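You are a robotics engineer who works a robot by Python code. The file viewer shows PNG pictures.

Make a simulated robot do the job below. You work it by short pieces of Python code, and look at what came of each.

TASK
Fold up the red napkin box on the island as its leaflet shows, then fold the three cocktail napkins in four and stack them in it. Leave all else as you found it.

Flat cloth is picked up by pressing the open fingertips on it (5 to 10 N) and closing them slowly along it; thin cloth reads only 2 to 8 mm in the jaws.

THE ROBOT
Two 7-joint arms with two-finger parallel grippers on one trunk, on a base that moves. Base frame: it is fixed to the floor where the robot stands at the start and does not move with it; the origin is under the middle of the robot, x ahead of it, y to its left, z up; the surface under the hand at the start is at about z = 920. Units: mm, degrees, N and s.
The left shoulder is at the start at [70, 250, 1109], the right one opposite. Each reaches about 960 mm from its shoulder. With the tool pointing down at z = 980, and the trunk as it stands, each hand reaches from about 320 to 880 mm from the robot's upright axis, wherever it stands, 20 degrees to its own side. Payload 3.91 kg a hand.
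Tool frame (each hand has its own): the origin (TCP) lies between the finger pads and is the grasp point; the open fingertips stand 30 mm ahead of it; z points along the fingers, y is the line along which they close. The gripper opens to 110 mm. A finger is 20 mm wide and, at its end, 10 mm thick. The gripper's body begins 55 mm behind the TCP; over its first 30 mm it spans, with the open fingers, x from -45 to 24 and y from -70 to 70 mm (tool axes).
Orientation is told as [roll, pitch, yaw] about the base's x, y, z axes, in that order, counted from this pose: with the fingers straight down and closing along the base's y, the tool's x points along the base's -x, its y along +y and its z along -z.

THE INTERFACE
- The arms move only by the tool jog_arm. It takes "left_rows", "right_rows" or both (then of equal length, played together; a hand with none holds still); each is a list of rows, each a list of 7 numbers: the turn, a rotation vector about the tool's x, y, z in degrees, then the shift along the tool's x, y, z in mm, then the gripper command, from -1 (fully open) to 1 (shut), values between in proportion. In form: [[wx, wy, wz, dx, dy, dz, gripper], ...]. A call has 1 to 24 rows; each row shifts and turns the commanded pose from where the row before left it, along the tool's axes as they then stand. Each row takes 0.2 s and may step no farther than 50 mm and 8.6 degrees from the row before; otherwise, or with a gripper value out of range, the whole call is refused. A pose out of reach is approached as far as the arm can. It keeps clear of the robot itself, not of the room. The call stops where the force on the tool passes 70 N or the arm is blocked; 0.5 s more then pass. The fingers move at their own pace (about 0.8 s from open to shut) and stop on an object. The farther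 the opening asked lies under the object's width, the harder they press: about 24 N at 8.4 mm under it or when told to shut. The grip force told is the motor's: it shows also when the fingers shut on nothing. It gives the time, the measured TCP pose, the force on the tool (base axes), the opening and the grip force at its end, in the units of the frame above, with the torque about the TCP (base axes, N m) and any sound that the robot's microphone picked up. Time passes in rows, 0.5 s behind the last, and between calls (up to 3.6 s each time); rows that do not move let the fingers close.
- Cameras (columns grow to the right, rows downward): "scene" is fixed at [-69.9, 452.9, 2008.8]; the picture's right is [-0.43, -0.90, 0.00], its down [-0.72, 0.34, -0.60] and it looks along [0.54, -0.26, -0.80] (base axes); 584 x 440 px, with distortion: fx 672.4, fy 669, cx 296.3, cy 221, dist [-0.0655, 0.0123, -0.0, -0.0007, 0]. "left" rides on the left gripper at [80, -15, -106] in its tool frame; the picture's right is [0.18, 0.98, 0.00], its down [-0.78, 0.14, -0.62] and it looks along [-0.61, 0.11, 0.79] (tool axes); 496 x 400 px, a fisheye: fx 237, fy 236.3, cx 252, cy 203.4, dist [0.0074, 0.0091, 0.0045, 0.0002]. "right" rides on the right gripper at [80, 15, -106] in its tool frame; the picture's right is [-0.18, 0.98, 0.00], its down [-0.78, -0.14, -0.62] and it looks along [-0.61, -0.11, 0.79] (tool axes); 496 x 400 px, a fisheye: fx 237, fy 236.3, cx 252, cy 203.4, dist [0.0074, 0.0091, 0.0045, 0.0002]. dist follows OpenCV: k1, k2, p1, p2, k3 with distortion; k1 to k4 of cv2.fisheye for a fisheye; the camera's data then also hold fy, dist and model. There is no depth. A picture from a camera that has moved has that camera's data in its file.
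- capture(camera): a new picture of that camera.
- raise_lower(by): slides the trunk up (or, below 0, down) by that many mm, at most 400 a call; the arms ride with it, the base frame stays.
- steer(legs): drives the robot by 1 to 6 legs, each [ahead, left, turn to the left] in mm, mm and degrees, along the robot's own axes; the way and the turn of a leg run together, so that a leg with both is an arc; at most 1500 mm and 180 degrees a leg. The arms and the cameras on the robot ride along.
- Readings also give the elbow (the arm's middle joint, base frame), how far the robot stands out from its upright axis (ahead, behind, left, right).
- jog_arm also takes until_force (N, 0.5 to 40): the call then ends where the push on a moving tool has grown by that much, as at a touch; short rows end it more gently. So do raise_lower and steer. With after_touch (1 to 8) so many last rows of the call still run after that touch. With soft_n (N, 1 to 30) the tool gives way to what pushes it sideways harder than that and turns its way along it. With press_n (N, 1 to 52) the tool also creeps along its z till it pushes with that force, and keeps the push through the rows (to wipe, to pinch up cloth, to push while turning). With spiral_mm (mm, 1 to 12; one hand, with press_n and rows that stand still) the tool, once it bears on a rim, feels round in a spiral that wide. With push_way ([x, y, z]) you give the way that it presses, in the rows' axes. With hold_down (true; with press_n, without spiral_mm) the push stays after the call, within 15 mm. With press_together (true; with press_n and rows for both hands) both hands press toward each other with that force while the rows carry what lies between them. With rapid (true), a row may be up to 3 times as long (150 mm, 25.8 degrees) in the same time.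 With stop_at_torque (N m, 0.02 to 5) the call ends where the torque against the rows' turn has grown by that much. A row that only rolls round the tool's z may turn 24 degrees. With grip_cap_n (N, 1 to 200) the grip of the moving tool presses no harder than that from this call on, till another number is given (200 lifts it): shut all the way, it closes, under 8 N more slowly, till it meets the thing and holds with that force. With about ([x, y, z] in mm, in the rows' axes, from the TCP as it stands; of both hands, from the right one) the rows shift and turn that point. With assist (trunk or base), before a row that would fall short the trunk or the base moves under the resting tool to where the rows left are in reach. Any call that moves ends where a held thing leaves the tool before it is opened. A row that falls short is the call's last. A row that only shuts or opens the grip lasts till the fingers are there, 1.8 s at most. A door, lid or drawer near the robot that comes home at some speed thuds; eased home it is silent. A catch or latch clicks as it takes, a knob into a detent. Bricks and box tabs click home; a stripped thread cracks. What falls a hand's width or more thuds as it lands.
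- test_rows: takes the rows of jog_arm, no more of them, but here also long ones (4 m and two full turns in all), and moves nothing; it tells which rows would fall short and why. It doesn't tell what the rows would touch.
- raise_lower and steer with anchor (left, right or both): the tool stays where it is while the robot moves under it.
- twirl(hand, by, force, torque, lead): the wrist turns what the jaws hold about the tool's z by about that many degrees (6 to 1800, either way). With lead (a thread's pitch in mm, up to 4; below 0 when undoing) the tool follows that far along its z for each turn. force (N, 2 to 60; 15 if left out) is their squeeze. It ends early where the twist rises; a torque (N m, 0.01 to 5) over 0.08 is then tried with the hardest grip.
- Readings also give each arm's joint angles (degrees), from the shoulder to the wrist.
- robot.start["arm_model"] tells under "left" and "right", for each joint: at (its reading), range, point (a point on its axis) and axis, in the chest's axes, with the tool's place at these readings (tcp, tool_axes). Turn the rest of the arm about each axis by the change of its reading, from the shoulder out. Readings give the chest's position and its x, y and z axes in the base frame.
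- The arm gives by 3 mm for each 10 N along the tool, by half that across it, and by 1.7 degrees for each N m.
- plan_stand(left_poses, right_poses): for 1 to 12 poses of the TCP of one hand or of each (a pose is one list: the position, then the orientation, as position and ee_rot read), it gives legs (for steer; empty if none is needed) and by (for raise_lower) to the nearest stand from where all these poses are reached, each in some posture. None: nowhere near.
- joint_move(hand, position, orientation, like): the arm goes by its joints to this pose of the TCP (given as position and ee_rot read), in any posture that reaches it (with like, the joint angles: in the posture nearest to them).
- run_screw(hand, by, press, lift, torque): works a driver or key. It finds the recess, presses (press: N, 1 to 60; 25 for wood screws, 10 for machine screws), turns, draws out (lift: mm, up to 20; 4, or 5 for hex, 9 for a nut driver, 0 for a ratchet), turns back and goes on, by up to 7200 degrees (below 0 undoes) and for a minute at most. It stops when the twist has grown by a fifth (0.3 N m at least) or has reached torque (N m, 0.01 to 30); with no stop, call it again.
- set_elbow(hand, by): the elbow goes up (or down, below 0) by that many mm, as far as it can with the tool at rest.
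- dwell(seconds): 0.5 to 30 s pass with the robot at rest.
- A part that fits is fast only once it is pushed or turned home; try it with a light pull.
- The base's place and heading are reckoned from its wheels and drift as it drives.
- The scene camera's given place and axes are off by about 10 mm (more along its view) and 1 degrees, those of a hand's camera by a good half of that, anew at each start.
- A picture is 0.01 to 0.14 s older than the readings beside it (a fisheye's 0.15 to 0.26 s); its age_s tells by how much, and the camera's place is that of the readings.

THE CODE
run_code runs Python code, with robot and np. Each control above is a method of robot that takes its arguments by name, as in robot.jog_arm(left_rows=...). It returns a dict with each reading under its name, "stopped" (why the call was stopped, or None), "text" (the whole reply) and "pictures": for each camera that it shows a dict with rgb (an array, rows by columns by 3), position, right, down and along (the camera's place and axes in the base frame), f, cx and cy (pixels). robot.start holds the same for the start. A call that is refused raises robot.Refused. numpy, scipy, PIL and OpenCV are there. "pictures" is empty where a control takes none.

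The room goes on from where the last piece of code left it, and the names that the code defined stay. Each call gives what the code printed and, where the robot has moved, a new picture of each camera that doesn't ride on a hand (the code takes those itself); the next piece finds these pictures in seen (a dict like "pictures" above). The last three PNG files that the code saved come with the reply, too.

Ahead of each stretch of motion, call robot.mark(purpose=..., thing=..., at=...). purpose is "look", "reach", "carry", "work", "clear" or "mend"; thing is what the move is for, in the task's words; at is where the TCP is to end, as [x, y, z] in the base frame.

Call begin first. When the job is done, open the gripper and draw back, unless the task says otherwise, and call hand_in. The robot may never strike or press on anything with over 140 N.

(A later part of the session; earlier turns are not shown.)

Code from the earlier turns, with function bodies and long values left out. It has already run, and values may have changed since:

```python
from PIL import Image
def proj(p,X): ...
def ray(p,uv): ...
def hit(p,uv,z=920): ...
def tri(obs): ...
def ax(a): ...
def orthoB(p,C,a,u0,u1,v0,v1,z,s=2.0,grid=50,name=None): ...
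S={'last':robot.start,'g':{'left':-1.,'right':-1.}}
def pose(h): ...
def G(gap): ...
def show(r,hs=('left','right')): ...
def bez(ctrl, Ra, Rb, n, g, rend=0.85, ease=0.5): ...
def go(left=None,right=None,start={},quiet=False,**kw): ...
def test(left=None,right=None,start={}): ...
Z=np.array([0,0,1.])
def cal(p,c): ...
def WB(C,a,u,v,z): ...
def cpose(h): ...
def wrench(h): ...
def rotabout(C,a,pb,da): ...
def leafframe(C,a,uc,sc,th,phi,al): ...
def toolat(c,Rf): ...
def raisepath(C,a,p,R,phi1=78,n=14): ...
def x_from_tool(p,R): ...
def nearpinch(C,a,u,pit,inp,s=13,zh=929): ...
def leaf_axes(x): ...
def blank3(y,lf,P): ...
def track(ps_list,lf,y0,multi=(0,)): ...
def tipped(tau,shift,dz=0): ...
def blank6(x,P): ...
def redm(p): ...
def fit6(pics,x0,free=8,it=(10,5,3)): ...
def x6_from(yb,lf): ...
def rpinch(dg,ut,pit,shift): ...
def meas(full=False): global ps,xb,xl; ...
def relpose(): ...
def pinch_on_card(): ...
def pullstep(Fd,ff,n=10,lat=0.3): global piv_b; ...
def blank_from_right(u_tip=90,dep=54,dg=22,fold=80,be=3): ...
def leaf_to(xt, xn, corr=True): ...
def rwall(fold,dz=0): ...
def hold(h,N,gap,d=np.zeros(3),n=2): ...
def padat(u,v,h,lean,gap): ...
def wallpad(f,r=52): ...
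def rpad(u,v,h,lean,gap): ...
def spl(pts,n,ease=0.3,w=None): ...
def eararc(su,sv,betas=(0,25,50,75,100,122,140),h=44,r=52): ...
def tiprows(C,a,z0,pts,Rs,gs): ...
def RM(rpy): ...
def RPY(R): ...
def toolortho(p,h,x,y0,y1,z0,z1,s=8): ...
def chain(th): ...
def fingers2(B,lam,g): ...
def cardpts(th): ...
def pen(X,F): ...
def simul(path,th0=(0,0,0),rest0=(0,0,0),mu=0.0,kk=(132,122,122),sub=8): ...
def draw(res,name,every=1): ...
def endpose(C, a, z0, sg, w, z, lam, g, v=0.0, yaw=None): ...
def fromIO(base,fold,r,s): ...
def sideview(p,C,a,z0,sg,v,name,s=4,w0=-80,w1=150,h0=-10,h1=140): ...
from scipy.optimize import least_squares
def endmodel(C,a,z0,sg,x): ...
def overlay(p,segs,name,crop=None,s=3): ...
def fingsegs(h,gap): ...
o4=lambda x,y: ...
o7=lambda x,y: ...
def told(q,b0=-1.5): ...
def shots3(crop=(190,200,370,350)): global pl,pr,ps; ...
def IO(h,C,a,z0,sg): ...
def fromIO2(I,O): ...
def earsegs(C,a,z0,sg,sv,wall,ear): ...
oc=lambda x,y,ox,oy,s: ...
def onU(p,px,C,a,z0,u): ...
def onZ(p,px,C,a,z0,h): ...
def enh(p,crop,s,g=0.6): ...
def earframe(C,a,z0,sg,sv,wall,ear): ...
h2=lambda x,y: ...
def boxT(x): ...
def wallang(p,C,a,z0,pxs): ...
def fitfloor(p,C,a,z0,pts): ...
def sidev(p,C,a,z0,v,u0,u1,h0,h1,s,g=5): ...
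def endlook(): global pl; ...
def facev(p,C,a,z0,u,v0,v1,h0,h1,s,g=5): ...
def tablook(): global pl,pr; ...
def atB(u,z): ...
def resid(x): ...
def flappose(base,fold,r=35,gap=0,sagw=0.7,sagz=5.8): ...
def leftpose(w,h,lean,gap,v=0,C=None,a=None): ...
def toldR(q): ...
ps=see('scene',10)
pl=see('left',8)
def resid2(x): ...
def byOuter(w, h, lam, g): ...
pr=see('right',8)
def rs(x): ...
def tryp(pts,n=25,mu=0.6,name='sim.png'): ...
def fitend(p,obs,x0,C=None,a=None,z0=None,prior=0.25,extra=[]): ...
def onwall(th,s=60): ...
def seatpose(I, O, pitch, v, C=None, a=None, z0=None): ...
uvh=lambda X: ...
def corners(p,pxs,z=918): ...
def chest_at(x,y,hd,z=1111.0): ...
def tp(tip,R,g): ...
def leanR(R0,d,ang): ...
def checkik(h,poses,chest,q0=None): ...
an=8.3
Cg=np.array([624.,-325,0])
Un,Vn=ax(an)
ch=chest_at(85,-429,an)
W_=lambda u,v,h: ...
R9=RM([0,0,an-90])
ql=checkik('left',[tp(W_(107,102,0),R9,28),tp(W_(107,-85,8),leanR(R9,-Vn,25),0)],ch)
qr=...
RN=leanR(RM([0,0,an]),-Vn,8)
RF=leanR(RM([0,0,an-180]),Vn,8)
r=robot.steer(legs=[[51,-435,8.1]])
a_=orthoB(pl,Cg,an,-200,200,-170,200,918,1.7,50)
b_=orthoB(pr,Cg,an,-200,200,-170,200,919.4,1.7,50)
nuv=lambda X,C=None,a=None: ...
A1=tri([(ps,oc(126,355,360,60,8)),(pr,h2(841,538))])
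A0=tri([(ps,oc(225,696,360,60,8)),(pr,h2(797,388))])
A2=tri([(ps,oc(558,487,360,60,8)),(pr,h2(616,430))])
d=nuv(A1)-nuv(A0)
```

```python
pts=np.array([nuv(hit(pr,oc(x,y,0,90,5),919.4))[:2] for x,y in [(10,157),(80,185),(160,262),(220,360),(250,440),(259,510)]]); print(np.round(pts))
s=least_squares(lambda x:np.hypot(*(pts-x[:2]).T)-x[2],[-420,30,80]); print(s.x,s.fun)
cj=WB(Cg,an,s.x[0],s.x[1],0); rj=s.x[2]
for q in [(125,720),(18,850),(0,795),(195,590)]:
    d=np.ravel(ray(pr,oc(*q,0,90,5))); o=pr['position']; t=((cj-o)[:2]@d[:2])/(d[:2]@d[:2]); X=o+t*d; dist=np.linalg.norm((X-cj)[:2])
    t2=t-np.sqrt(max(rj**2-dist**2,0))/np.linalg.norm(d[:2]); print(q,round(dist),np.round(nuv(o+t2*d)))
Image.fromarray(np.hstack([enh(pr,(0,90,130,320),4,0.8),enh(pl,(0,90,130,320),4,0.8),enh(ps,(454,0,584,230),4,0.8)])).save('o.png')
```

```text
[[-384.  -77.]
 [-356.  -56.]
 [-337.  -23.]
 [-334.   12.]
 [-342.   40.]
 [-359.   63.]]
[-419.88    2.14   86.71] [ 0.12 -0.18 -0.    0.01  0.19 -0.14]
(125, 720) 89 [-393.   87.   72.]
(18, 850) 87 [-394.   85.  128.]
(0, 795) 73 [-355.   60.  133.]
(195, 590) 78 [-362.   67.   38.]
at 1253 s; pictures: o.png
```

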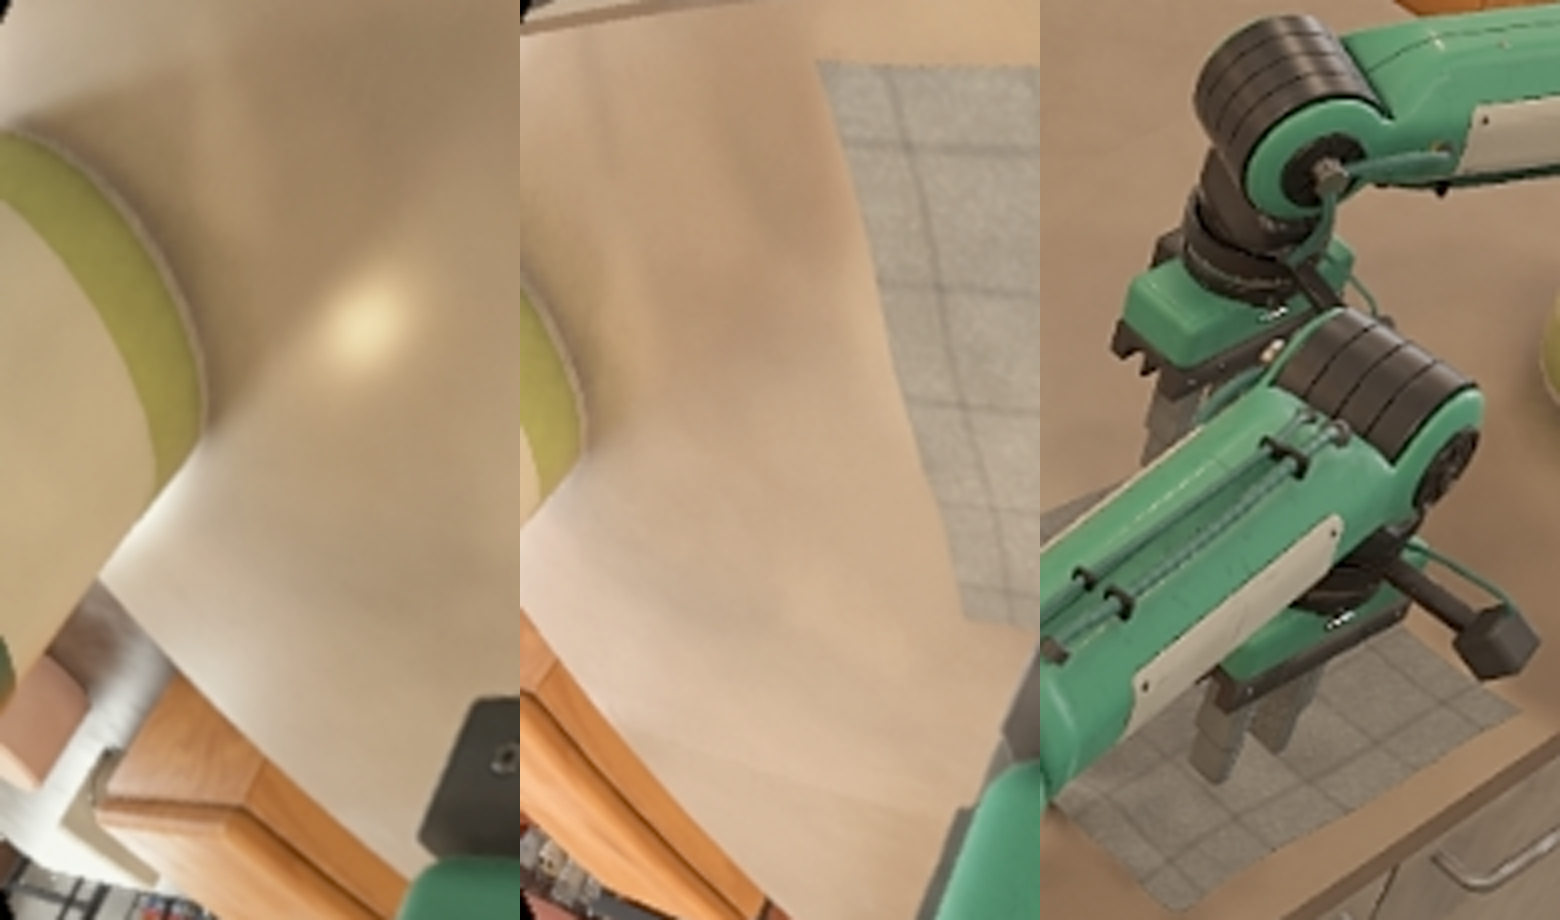

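```python
R9=RM([0,0,an-90])
pL,RL=pose('left'); pR,RR=pose('right')
tL=W_(103,103,45+30); tR=W_(-119,99,45+31)
pathL=bez([pL,W_(106,20,132),tL+[0,0,35],tL],RL,R9,13,G(28),rend=0.92)
pathR=bez([pR,W_(-110,85,132),tR+[0,0,35],tR],RR,R9,13,G(28),rend=0.92)
test(left=pathL,right=pathR)
robot.mark(purpose='reach',thing='gray cocktail napkin, far corners',at=[float(v) for v in tL])
r=go(left=pathL,right=pathR)
shots3((390,90,584,250))
a_=orthoB(pl,Cg,an,-200,200,-170,200,918,1.7,50); b_=orthoB(pr,Cg,an,-200,200,-170,200,919.4,1.7,50)
Image.fromarray(np.hstack([a_,b_])).save('s.png')
```

```text
every row is in reach
t 1255.7 stopped: None
  left p [711.1, -207.7, 992.5] rpy [-0.3, 0.0, -81.4] F [0.3, -0.2, -0.5] M [0.03, 0.04, 0.0] gap 26.9 gf 0.0 
     q [97.6, 31.4, -90.5, 86.1, 96.2, -94.0, -33.9] elb [443.0, 50.0, 1158.9]
  right p [738.8, -429.0, 994.0] rpy [0.0, 0.1, -81.7] F [0.7, 0.0, 0.4] M [0.02, 0.09, -0.02] gap 28.0 gf 0.0 
     q [109.3, 20.5, -108.2, 82.2, -70.6, 81.6, -33.5] elb [559.9, -755.0, 1232.9]
   left joints allow a turn about the tool's z of: [130.0, -210.0] | right joints allow a turn about the tool's z of: [220.0, -140.0] | stops so far: 4, the hardest at 116 N
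at 1256 s; pictures: scene, l.png, r.png, s.png
```

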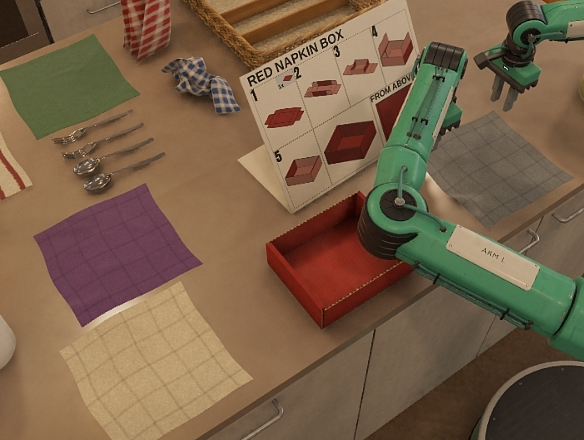

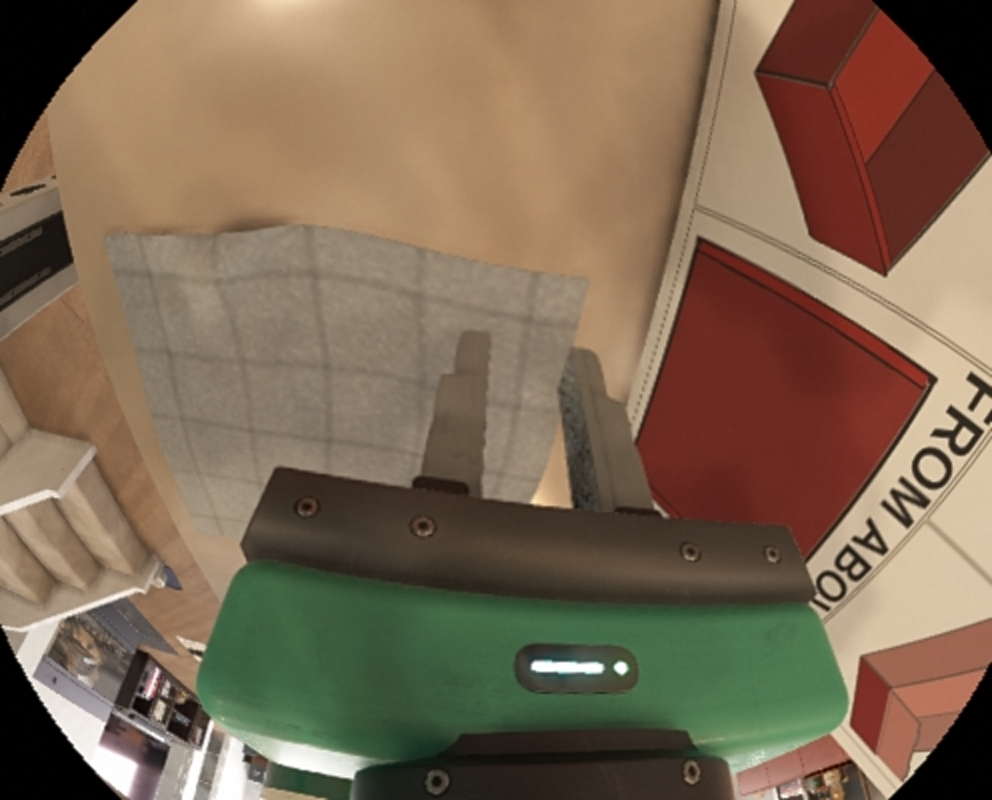

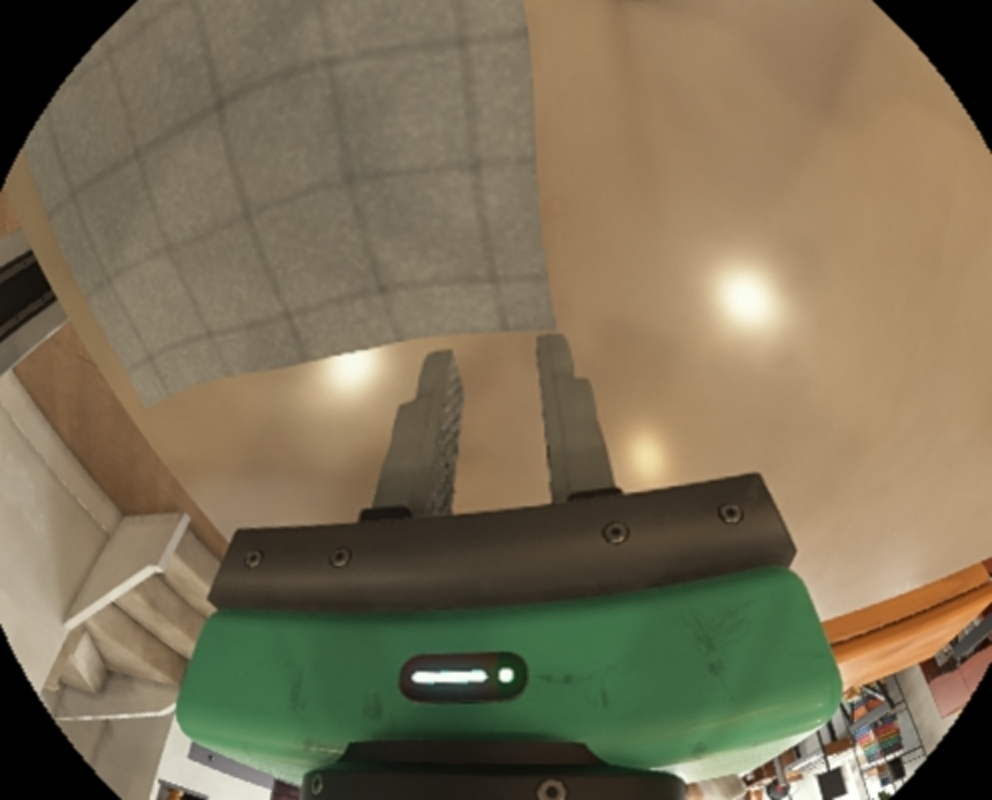

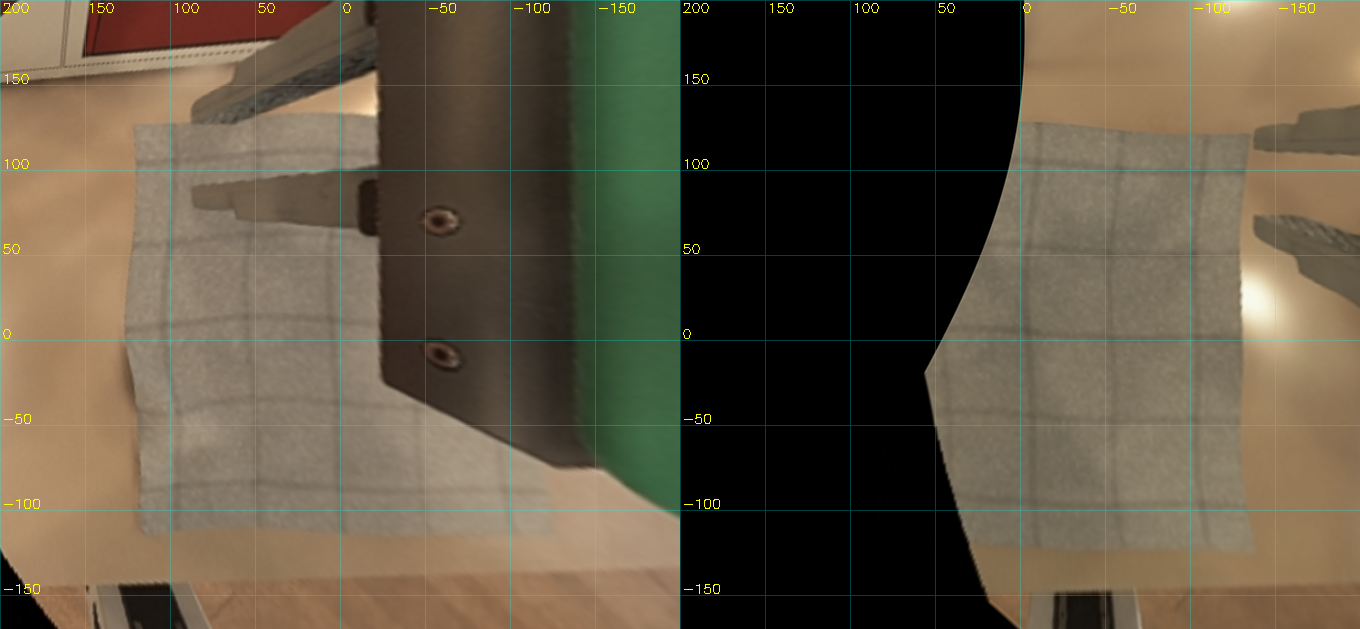

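```python
cands=[]
def scan(name,v):
    if isinstance(v,dict) and 'rgb' in v and 'position' in v: cands.append((name,v))
for k,v in list(globals().items()):
    scan(k,v)
    if isinstance(v,dict):
        for k2,v2 in v.items():
            scan(f'{k}.{k2}',v2)
            if isinstance(v2,dict) and k2=='pictures':
                for k3,v3 in v2.items(): scan(f'{k}.{k2}.{k3}',v3)
for k3,v3 in robot.start['pictures'].items(): scan('start.'+k3,v3)
good=[]
for n,p in cands:
    try:
        X=np.array([[cj[0],cj[1],918+h] for h in (0,220)]); uv=proj(p,X); H,W2=p['rgb'].shape[:2]
        fr=((X-np.array(p['position']))@np.array(p['along'])/np.linalg.norm(X-np.array(p['position']),axis=1))
        if (uv[:,0]>-15).all() and (uv[:,0]<W2+15).all() and (uv[:,1]>0).all() and (uv[:,1]<H).all() and (fr>0.3).all(): good.append((n,p,uv)); print(n,np.round(uv).tolist(),np.round(p['position']))
    except Exception as e: pass
print(len(cands))
```

```text
P0.right [[42.0, 245.0], [0.0, 311.0]] [ 407.  -90. 1227.]
Q0.right [[40.0, 244.0], [-2.0, 309.0]] [ 409.  -89. 1226.]
pl2 [[176.0, 276.0], [169.0, 330.0]] [ 558.  219. 1017.]
pl3 [[170.0, 276.0], [162.0, 330.0]] [ 562.  222. 1016.]
pl4 [[171.0, 276.0], [163.0, 330.0]] [ 561.  222. 1015.]
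plA [[217.0, 263.0], [210.0, 319.0]] [ 469.  151. 1000.]
plB [[213.0, 262.0], [206.0, 318.0]] [ 471.  152. 1000.]
start.right [[42.0, 245.0], [0.0, 311.0]] [ 407.  -90. 1227.]
33
at 1256 s; pictures: none, as the robot has not moved
```

```python
p=cal(robot.start['pictures']['right'],'right')
segs=[]
for h in (0,50,100,150,200,250):
    th=np.linspace(0,2*np.pi,25); P=[np.array([cj[0]+rj*np.cos(t),cj[1]+rj*np.sin(t),919+h]) for t in th]
    segs+=[(P[i],P[i+1]) for i in range(0,24,2)]
overlay(p,segs,'o.png',(0,170,140,400),4)
Image.fromarray(np.hstack([np.array(Image.open('o.png')),enh(p,(0,170,140,400),4,0.8)])).save('o.png')
```

```text
at 1256 s; pictures: o.png
```

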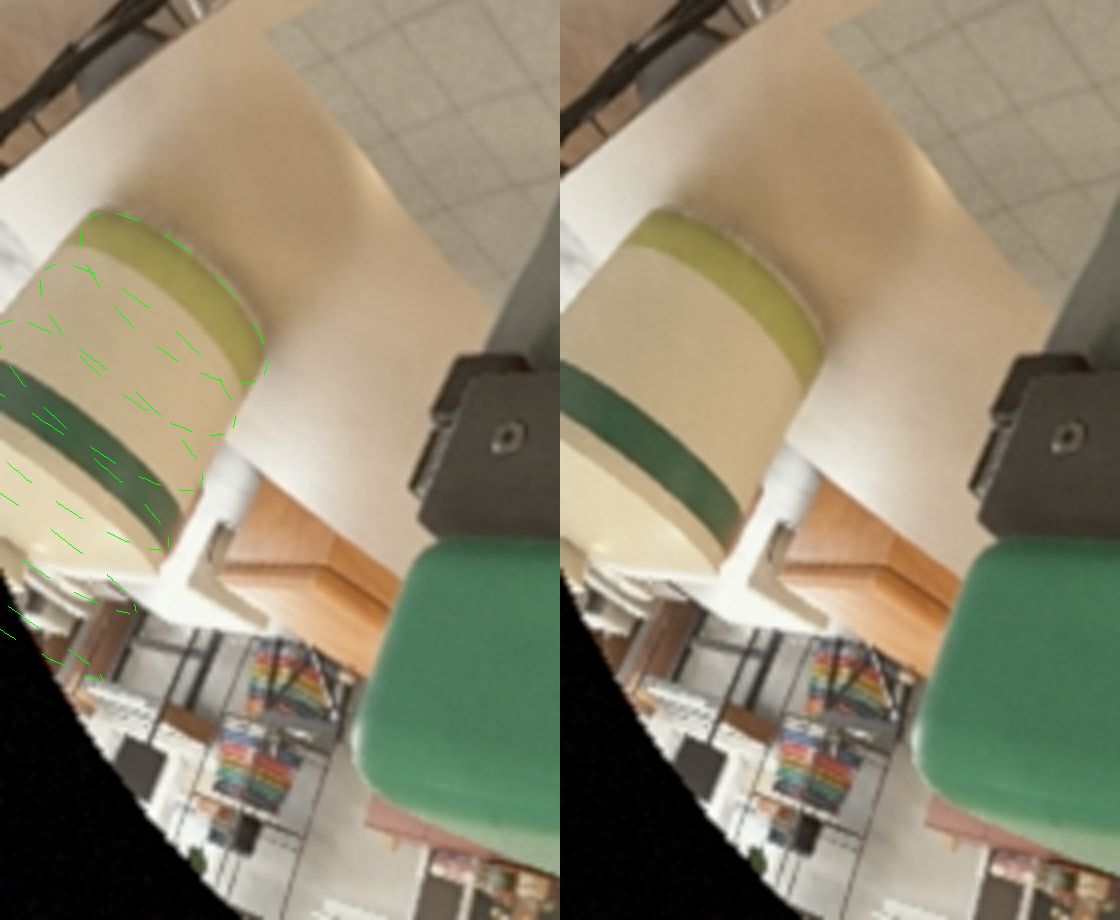

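```python
ZT={'left':917.3,'right':919.0}
def NW(u,v,h,hand,C=None,a=None): return WB(Cg if C is None else C,an if a is None else a,u,v,ZT[hand]+h)
def descend(tg,Rs,gap,n=6):
    ps_={}
    for h in tg:
        p,R=pose(h); e=tg[h]-30*Rs[h][:,2]
        ps_[h]=bez([p,e+[0,0,min(15,(p-e)[2]*0.5)],e],R,Rs[h],n,G(gap),ease=0.8)
    return go(left=ps_.get('left'),right=ps_.get('right'),quiet=True)
def pinch(hands,d,gap,press=8,step=4.0,shift=True,wait=4):
    # d: way toward the napkin's body; the inner finger stays where it is
    a={}; gs=list(np.arange(gap-step,3.9,-step))+[0]
    for h in hands:
        p,R=pose(h); rows=[[0,0,0,0,0,0,G(gap)]]*wait; g0=gap
        for g in gs:
            s=R.T@(np.array(d)*(g0-max(g,3))/2*(1 if shift else 0)); g0=max(g,3); rows.append([0,0,0,*[float(x) for x in s],G(g)])
        rows+=[[0,0,0,0,0,0,1.0]]*2; a[h+'_rows']=rows; S['g'][h]=1.0
    r=robot.jog_arm(**a,press_n=press); S['last']=r; show(r); return r
tg={'left':NW(106,105,2.5,'left'),'right':NW(-119,100,2.5,'right')}
robot.mark(purpose='reach',thing='gray cocktail napkin, far corners',at=[float(v) for v in tg['left']+[0,0,28]])
r=descend(tg,{'left':R9,'right':R9},28); show(r)
r=pinch(['left','right'],-Vn,28)
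shots3((390,90,584,250))
```

```text
t 1257.2 stopped: None
  left p [712.5, -205.3, 950.7] rpy [0.1, -0.2, -81.9] F [0.4, -0.6, -0.5] M [0.08, 0.04, 0.01] gap 26.9 gf 0.1 
     q [94.0, 32.0, -91.4, 87.0, 93.1, -90.5, -34.3] elb [443.0, 54.0, 1137.0]
  right p [740.3, -428.0, 951.6] rpy [0.0, 0.1, -81.6] F [0.6, 0.2, 0.3] M [-0.01, 0.07, -0.02] gap 28.0 gf 0.0 
     q [106.6, 20.1, -110.5, 82.7, -72.5, 77.8, -33.1] elb [565.9, -751.9, 1216.1]
   left joints allow a turn about the tool's z of: [130.0, -210.0] | right joints allow a turn about the tool's z of: [220.0, -140.0] | stops so far: 4, the hardest at 116 N
t 1264.8 stopped: None
  left p [700.6, -207.1, 948.2] rpy [0.4, 0.0, -81.8] F [1.7, -0.2, 7.3] M [0.08, 0.11, -0.01] gap 1.8 gf 12.7 
     q [93.4, 33.0, -91.0, 89.5, 92.4, -90.6, -32.5] elb [438.9, 59.0, 1133.9]
  right p [728.6, -429.7, 949.8] rpy [0.3, -0.1, -81.8] F [1.3, -0.6, 8.2] M [-0.04, 0.11, -0.02] gap 0.0 gf 0.3 
     q [106.8, 20.8, -110.5, 85.2, -73.2, 77.3, -31.1] elb [564.0, -757.0, 1217.0]
   left joints allow a turn about the tool's z of: [130.0, -200.0] | right joints allow a turn about the tool's z of: [220.0, -140.0] | stops so far: 4, the hardest at 116 N
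at 1265 s; pictures: scene, l.png, r.png, s.png
```

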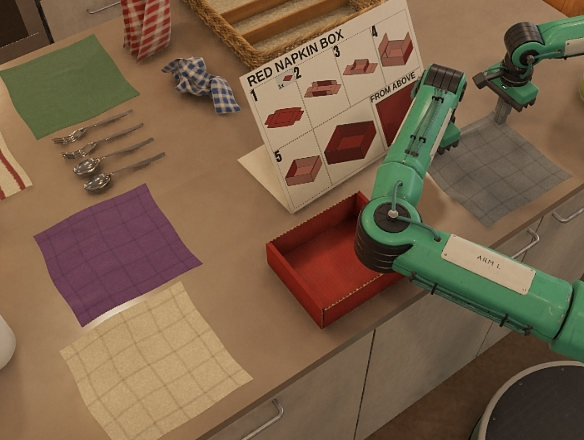

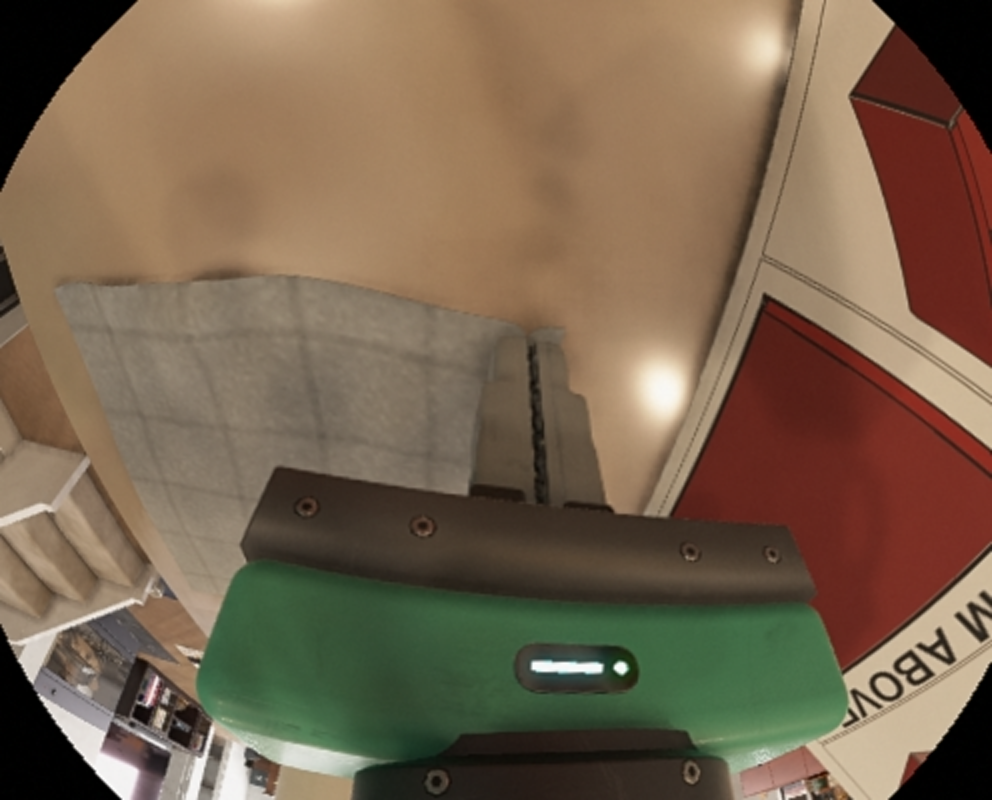

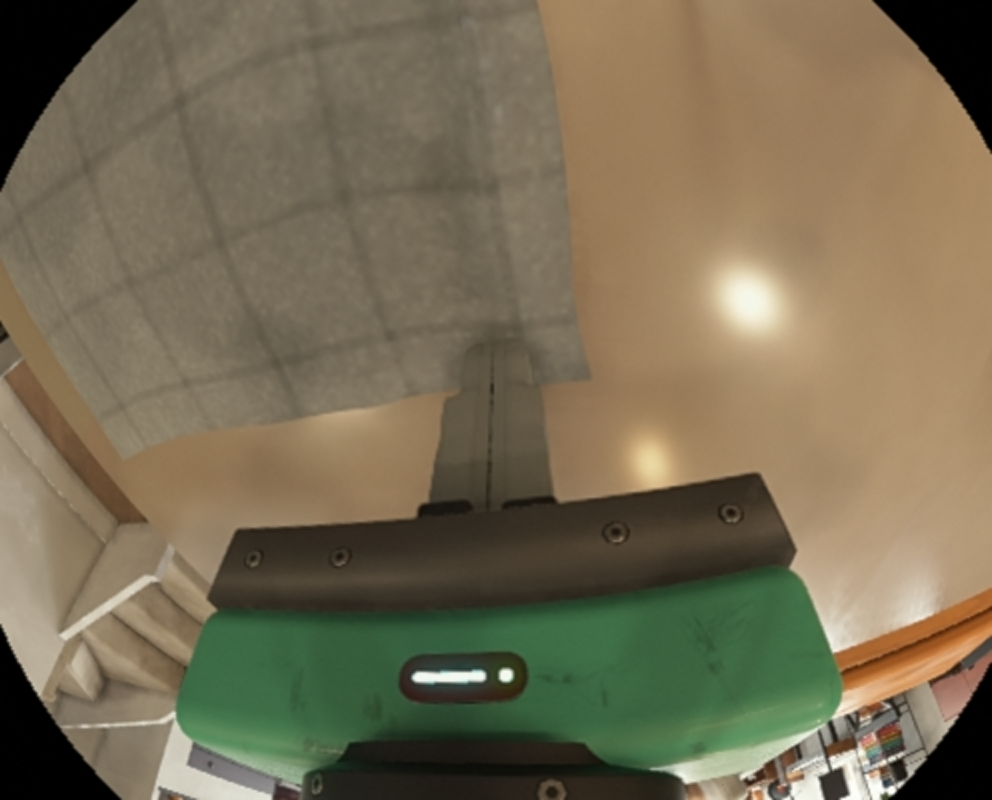

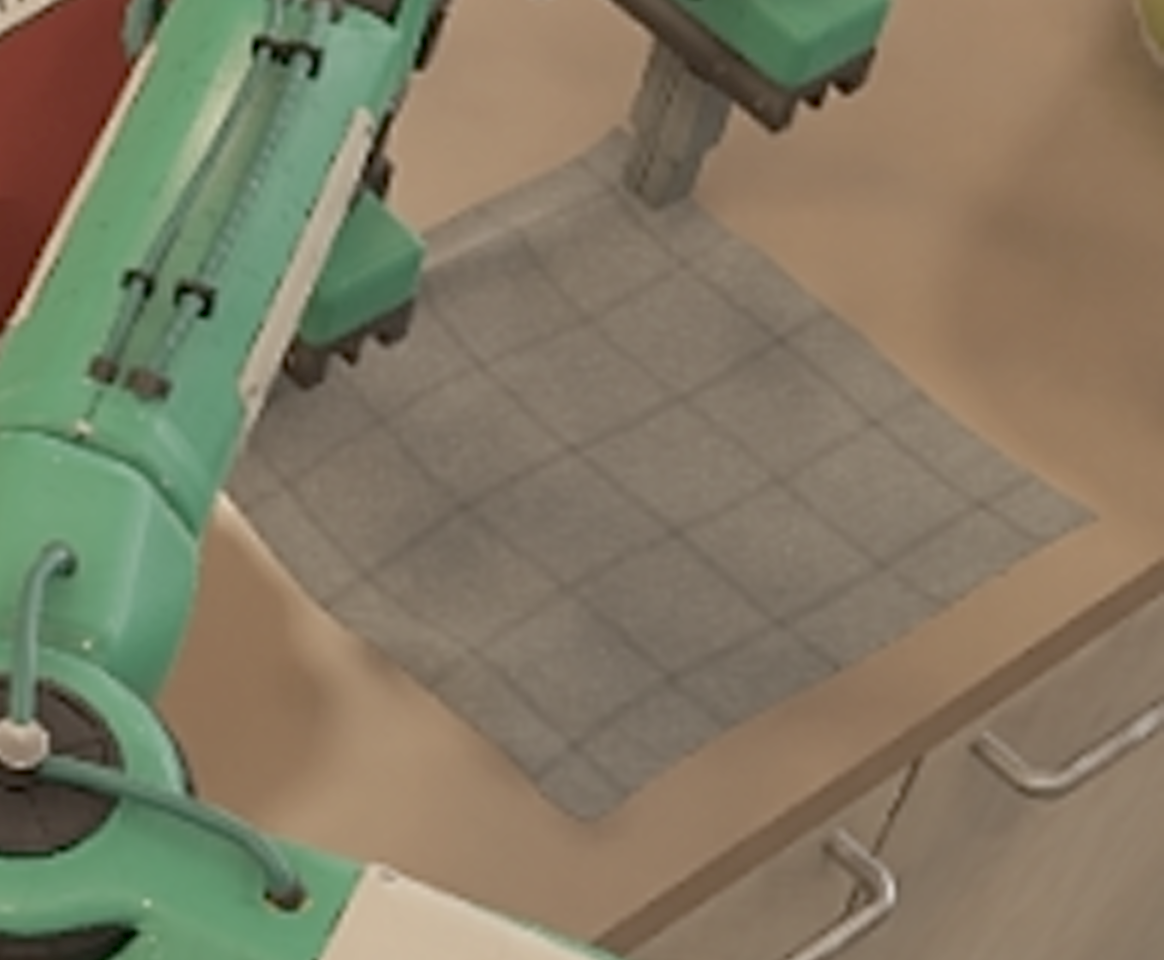

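```python
Image.fromarray(np.hstack([enh(pl,(220,135,310,215),8,0.7),enh(pr,(215,135,305,215),8,0.7)])).save('o.png')
a_=orthoB(pl,Cg,an,-30,170,-150,170,918,3,25); b_=orthoB(pr,Cg,an,-170,30,-150,170,919.4,3,25)
Image.fromarray(np.hstack([a_,b_])).save('o2.png')
print(S['last']['text'])
```

```text
t: 1264.8
left_position: [700.6, -207.1, 948.2]
left_ee_rot: [0.4, 0.0, -81.8]
left_contact_force: [1.7, -0.2, 7.3]
left_mean force: [2.01, -0.17, 8.07]
left_moment: [0.08, 0.11, -0.01]
left_finger_gap: 1.8
left_finger_force: 12.7
left_joint angles: [93.4, 33.0, -91.0, 89.5, 92.4, -90.6, -32.5]
left_elbow: [438.9, 59.0, 1133.9]
right_position: [728.6, -429.7, 949.8]
right_ee_rot: [0.3, -0.1, -81.8]
right_contact_force: [1.3, -0.6, 8.2]
right_mean force: [1.37, -0.59, 8.05]
right_moment: [-0.04, 0.11, -0.02]
right_finger_gap: 0.0
right_finger_force: 0.3
right_joint angles: [106.8, 20.8, -110.5, 85.2, -73.2, 77.3, -31.1]
right_elbow: [564.0, -757.0, 1217.0]
left joints allow a turn about the tool's z of: [130.0, -200.0]
right joints allow a turn about the tool's z of: [220.0, -140.0]
trunk travel left (down, up): [-548.0, 392.0]
robot x, y, heading: [85.9, -444.1, 7.4]
stands out: [700.0, 290.0, 520.0, 460.0]
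chest position: [87.7, -440.0, 1113.1]
chest axes: [[0.9918, 0.1277, -0.0034], [-0.1277, 0.9918, -0.0001], [0.0034, 0.0006, 1.0]]
stops so far: 4, the hardest at 116 N
at 1265 s; pictures: o.png, o2.png
```

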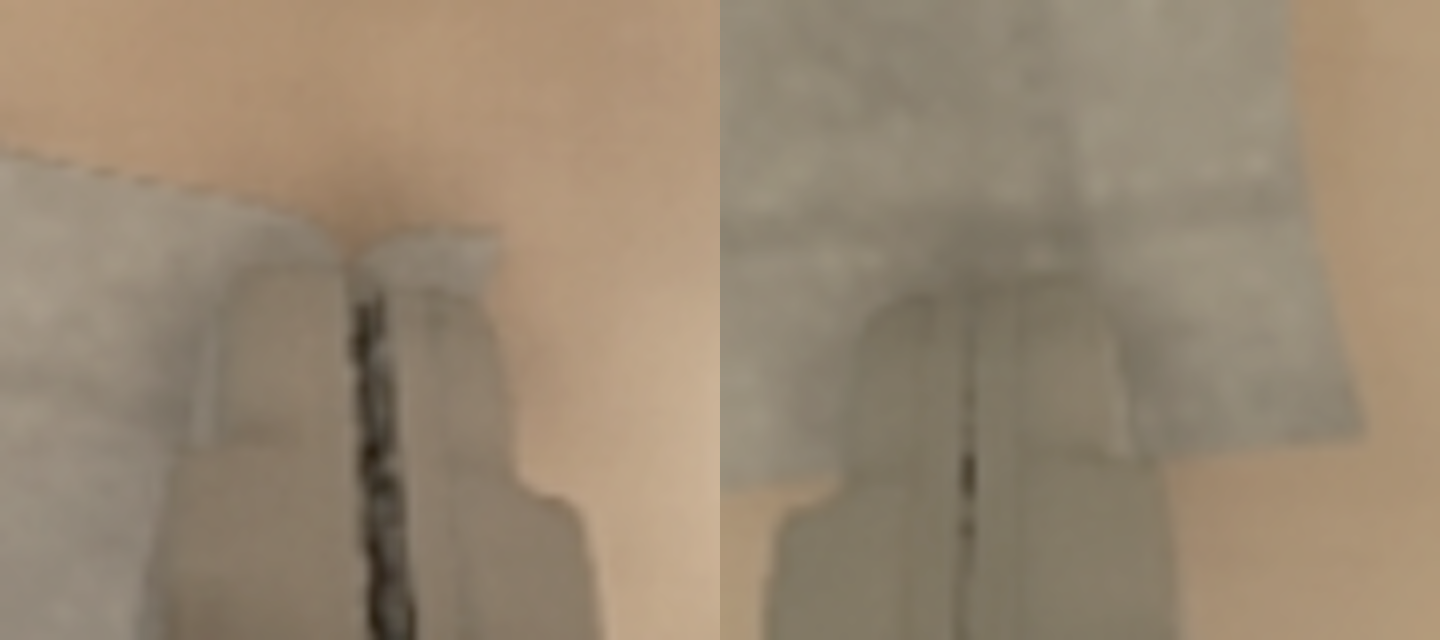

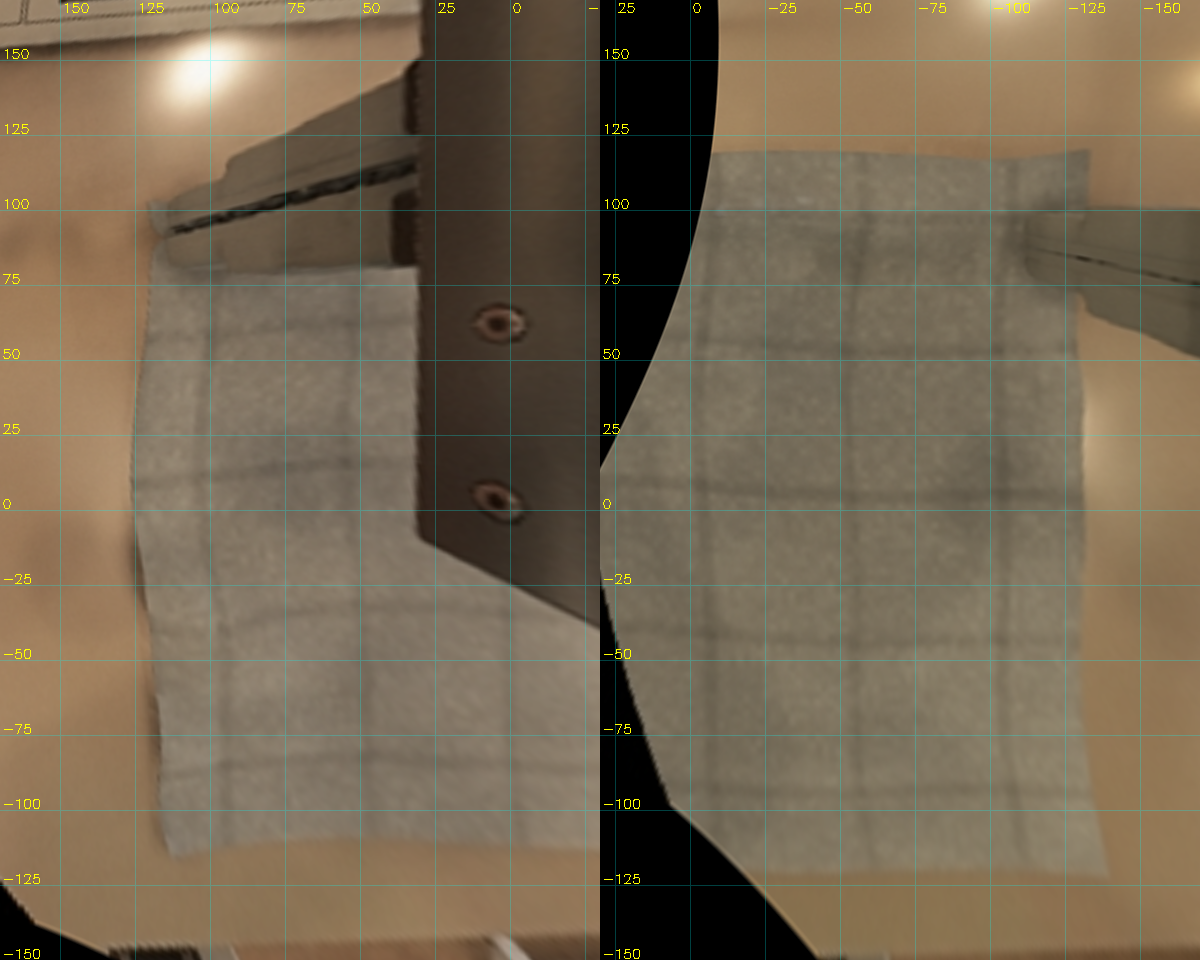

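```python
p,R=pose('right'); e=NW(-126,95,2.5,'right')+[0,0,30]
path=[(p+[0,0,3],R9,1.0),(p+[0,0,7],R9,G(14)),((p+e)/2+[0,0,7],R9,G(30)),(e+[0,0,3],R9,G(30)),(e,R9,G(30))]
robot.mark(purpose='mend',thing='gray cocktail napkin, far right corner',at=[float(v) for v in e])
r=go(right=path,start={'right':cpose('right')},quiet=True); print(np.round(nuv(pose('right')[0]),1))
r=pinch(['right'],-Vn,30,press=10)
shots3((390,90,584,250))
Image.fromarray(np.hstack([enh(pl,(220,135,310,215),8,0.7),enh(pr,(215,135,305,215),8,0.7)])).save('l.png')
```

```text
[-127.1   95.4   34.6]
t 1269.0 stopped: None
  left p [700.3, -207.1, 948.2] rpy [0.3, 0.0, -81.8] F [1.4, -0.6, 7.3] M [0.07, 0.11, 0.0] gap 1.8 gf 12.3 
     q [93.4, 32.9, -91.0, 89.5, 92.5, -90.6, -32.5] elb [438.9, 58.9, 1134.0]
  right p [723.7, -437.8, 949.8] rpy [0.1, 0.3, -81.7] F [2.9, 0.9, 9.6] M [0.08, 0.06, -0.04] gap 1.4 gf 23.8 
     q [106.7, 22.4, -110.1, 87.0, -73.5, 77.3, -30.9] elb [562.0, -766.9, 1215.1]
   right joints allow a turn about the tool's z of: [220.0, -140.0] | stops so far: 4, the hardest at 116 N
at 1269 s; pictures: scene, r.png, s.png, l.png
```

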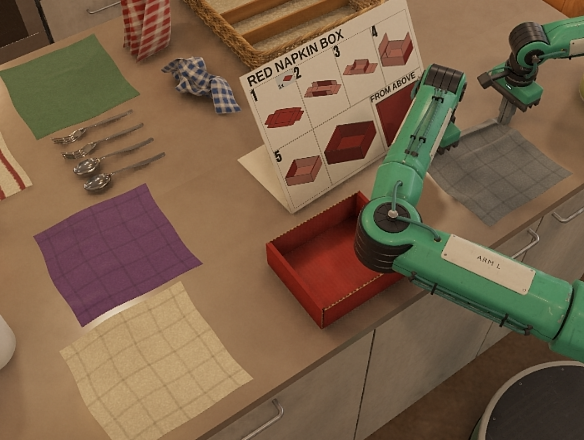

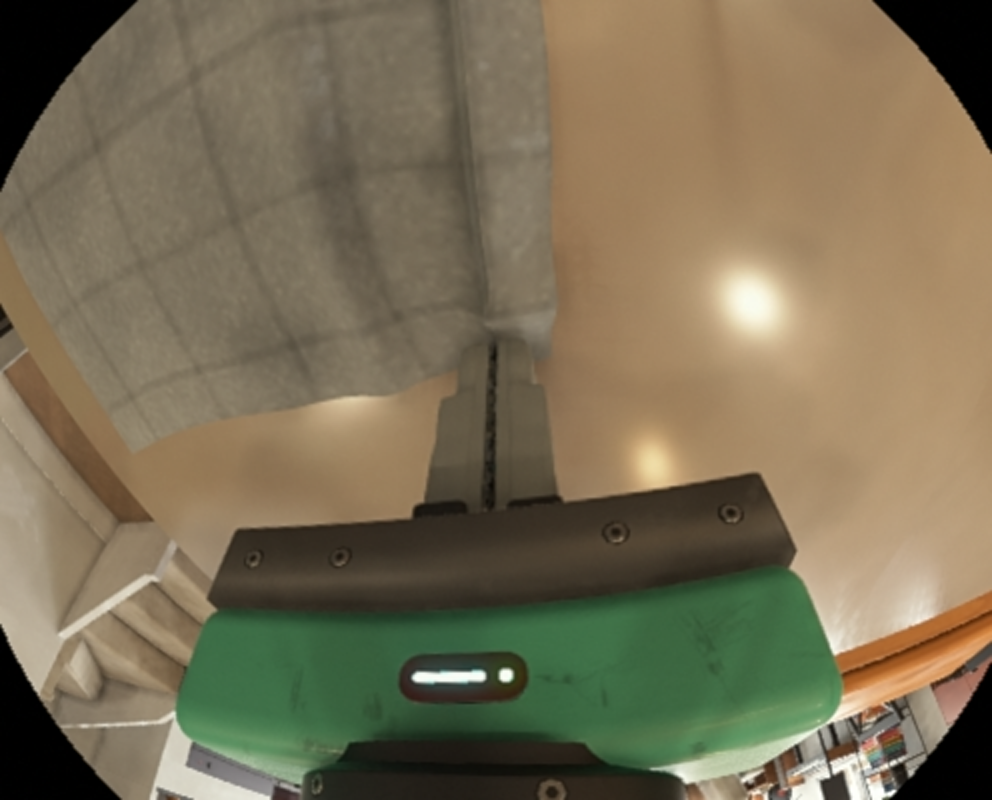

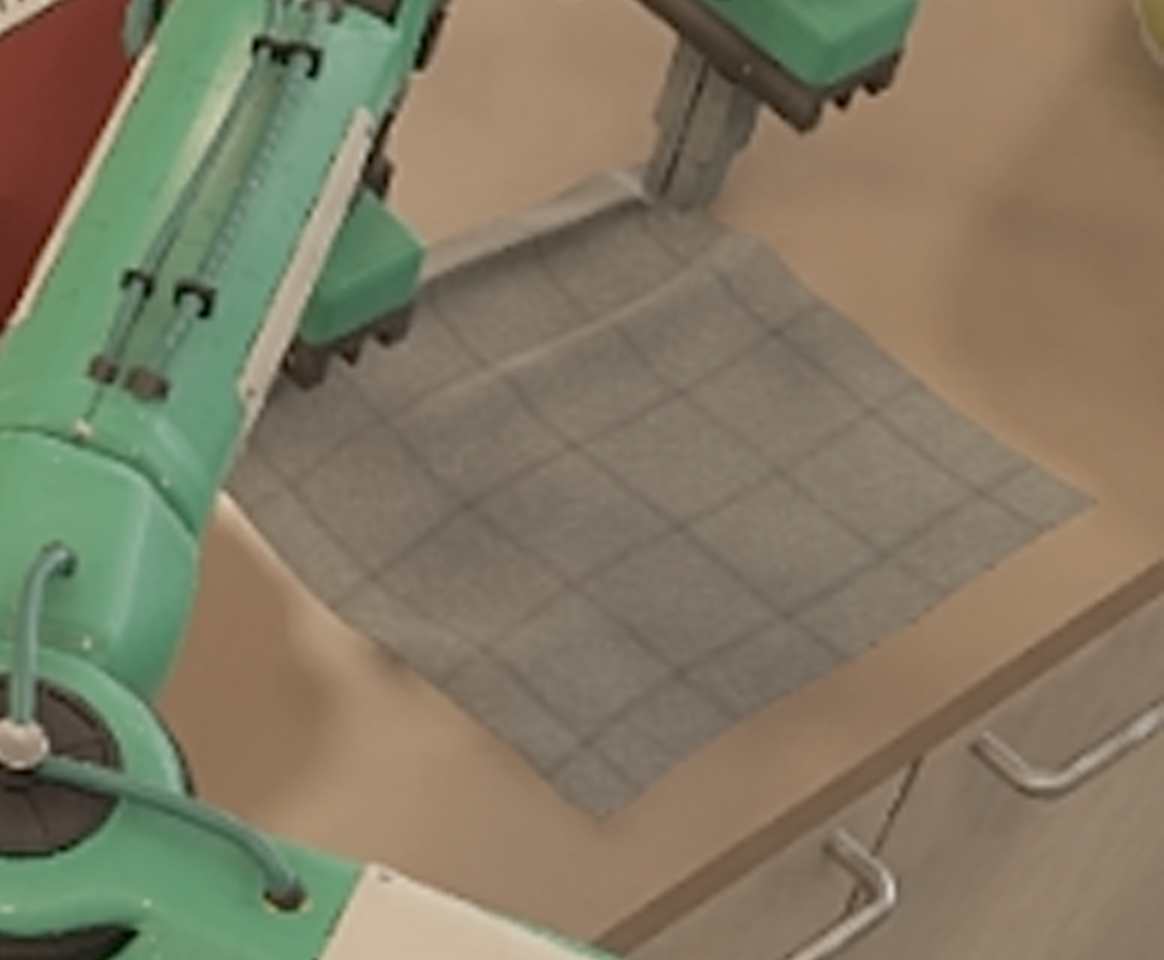

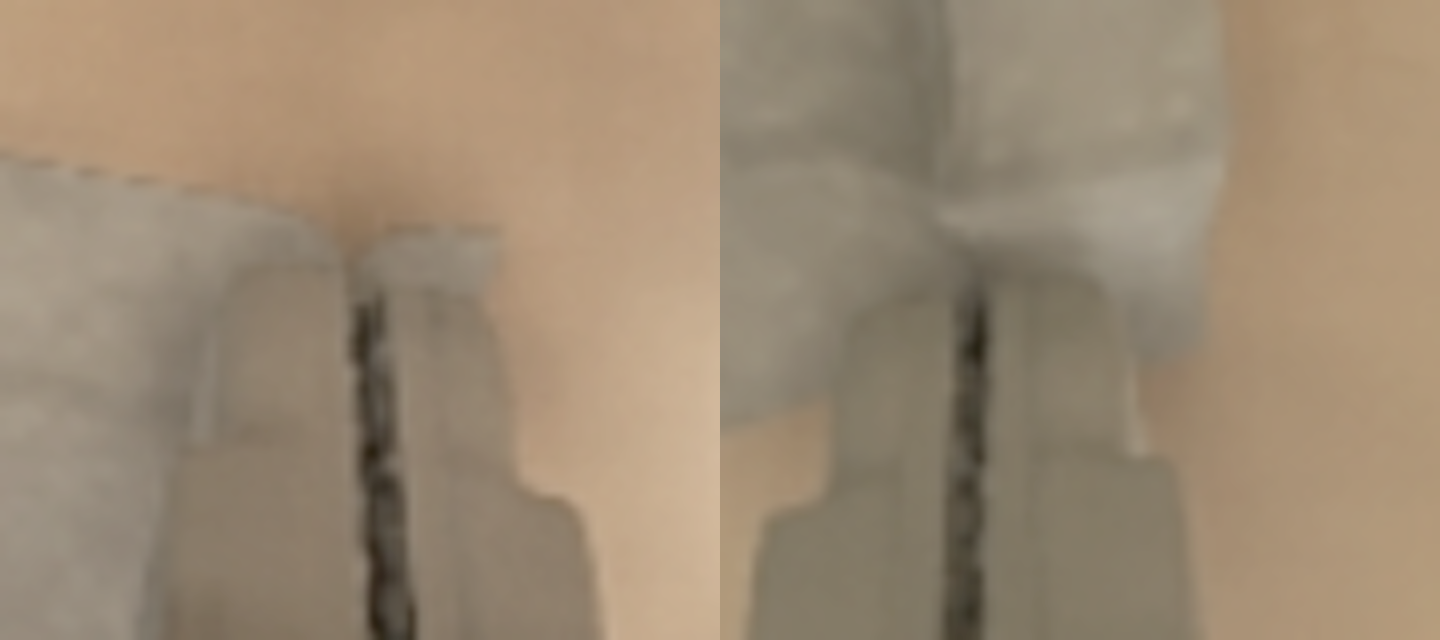

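```python
def tipof(h): p,R=pose(h); return p+30*R[:,2]
def foldpath(h,end,d,apex=70,lean=25,n=22,R0=None):
    p,R=pose(h); R0=R if R0 is None else R0; t0=tipof(h); out=[]
    for t in np.arange(1,n+1)/n:
        s=0.45*t+0.55*(3*t*t-2*t**3); ph=np.pi*s; x=(1-np.cos(ph))/2; x=0.85*x+0.15*s
        q=t0+(end-t0)*x+Z*apex*np.sin(ph)
        out.append(tp(q,leanR(R0,d,lean*np.clip((s-0.15)/0.7,0,1)),0))
    return out
print(np.round(nuv(tipof('left')),1),np.round(nuv(tipof('right')),1))
a_=orthoB(pl,Cg,an,-30,170,-150,170,918,3,25); b_=orthoB(pr,Cg,an,-170,30,-150,170,919.4,3,25)
Image.fromarray(np.hstack([a_,b_])).save('o2.png')
```

```text
[105.7  92.7   0.2] [-125.9   82.4    1.8]
at 1269 s; pictures: o2.png
```

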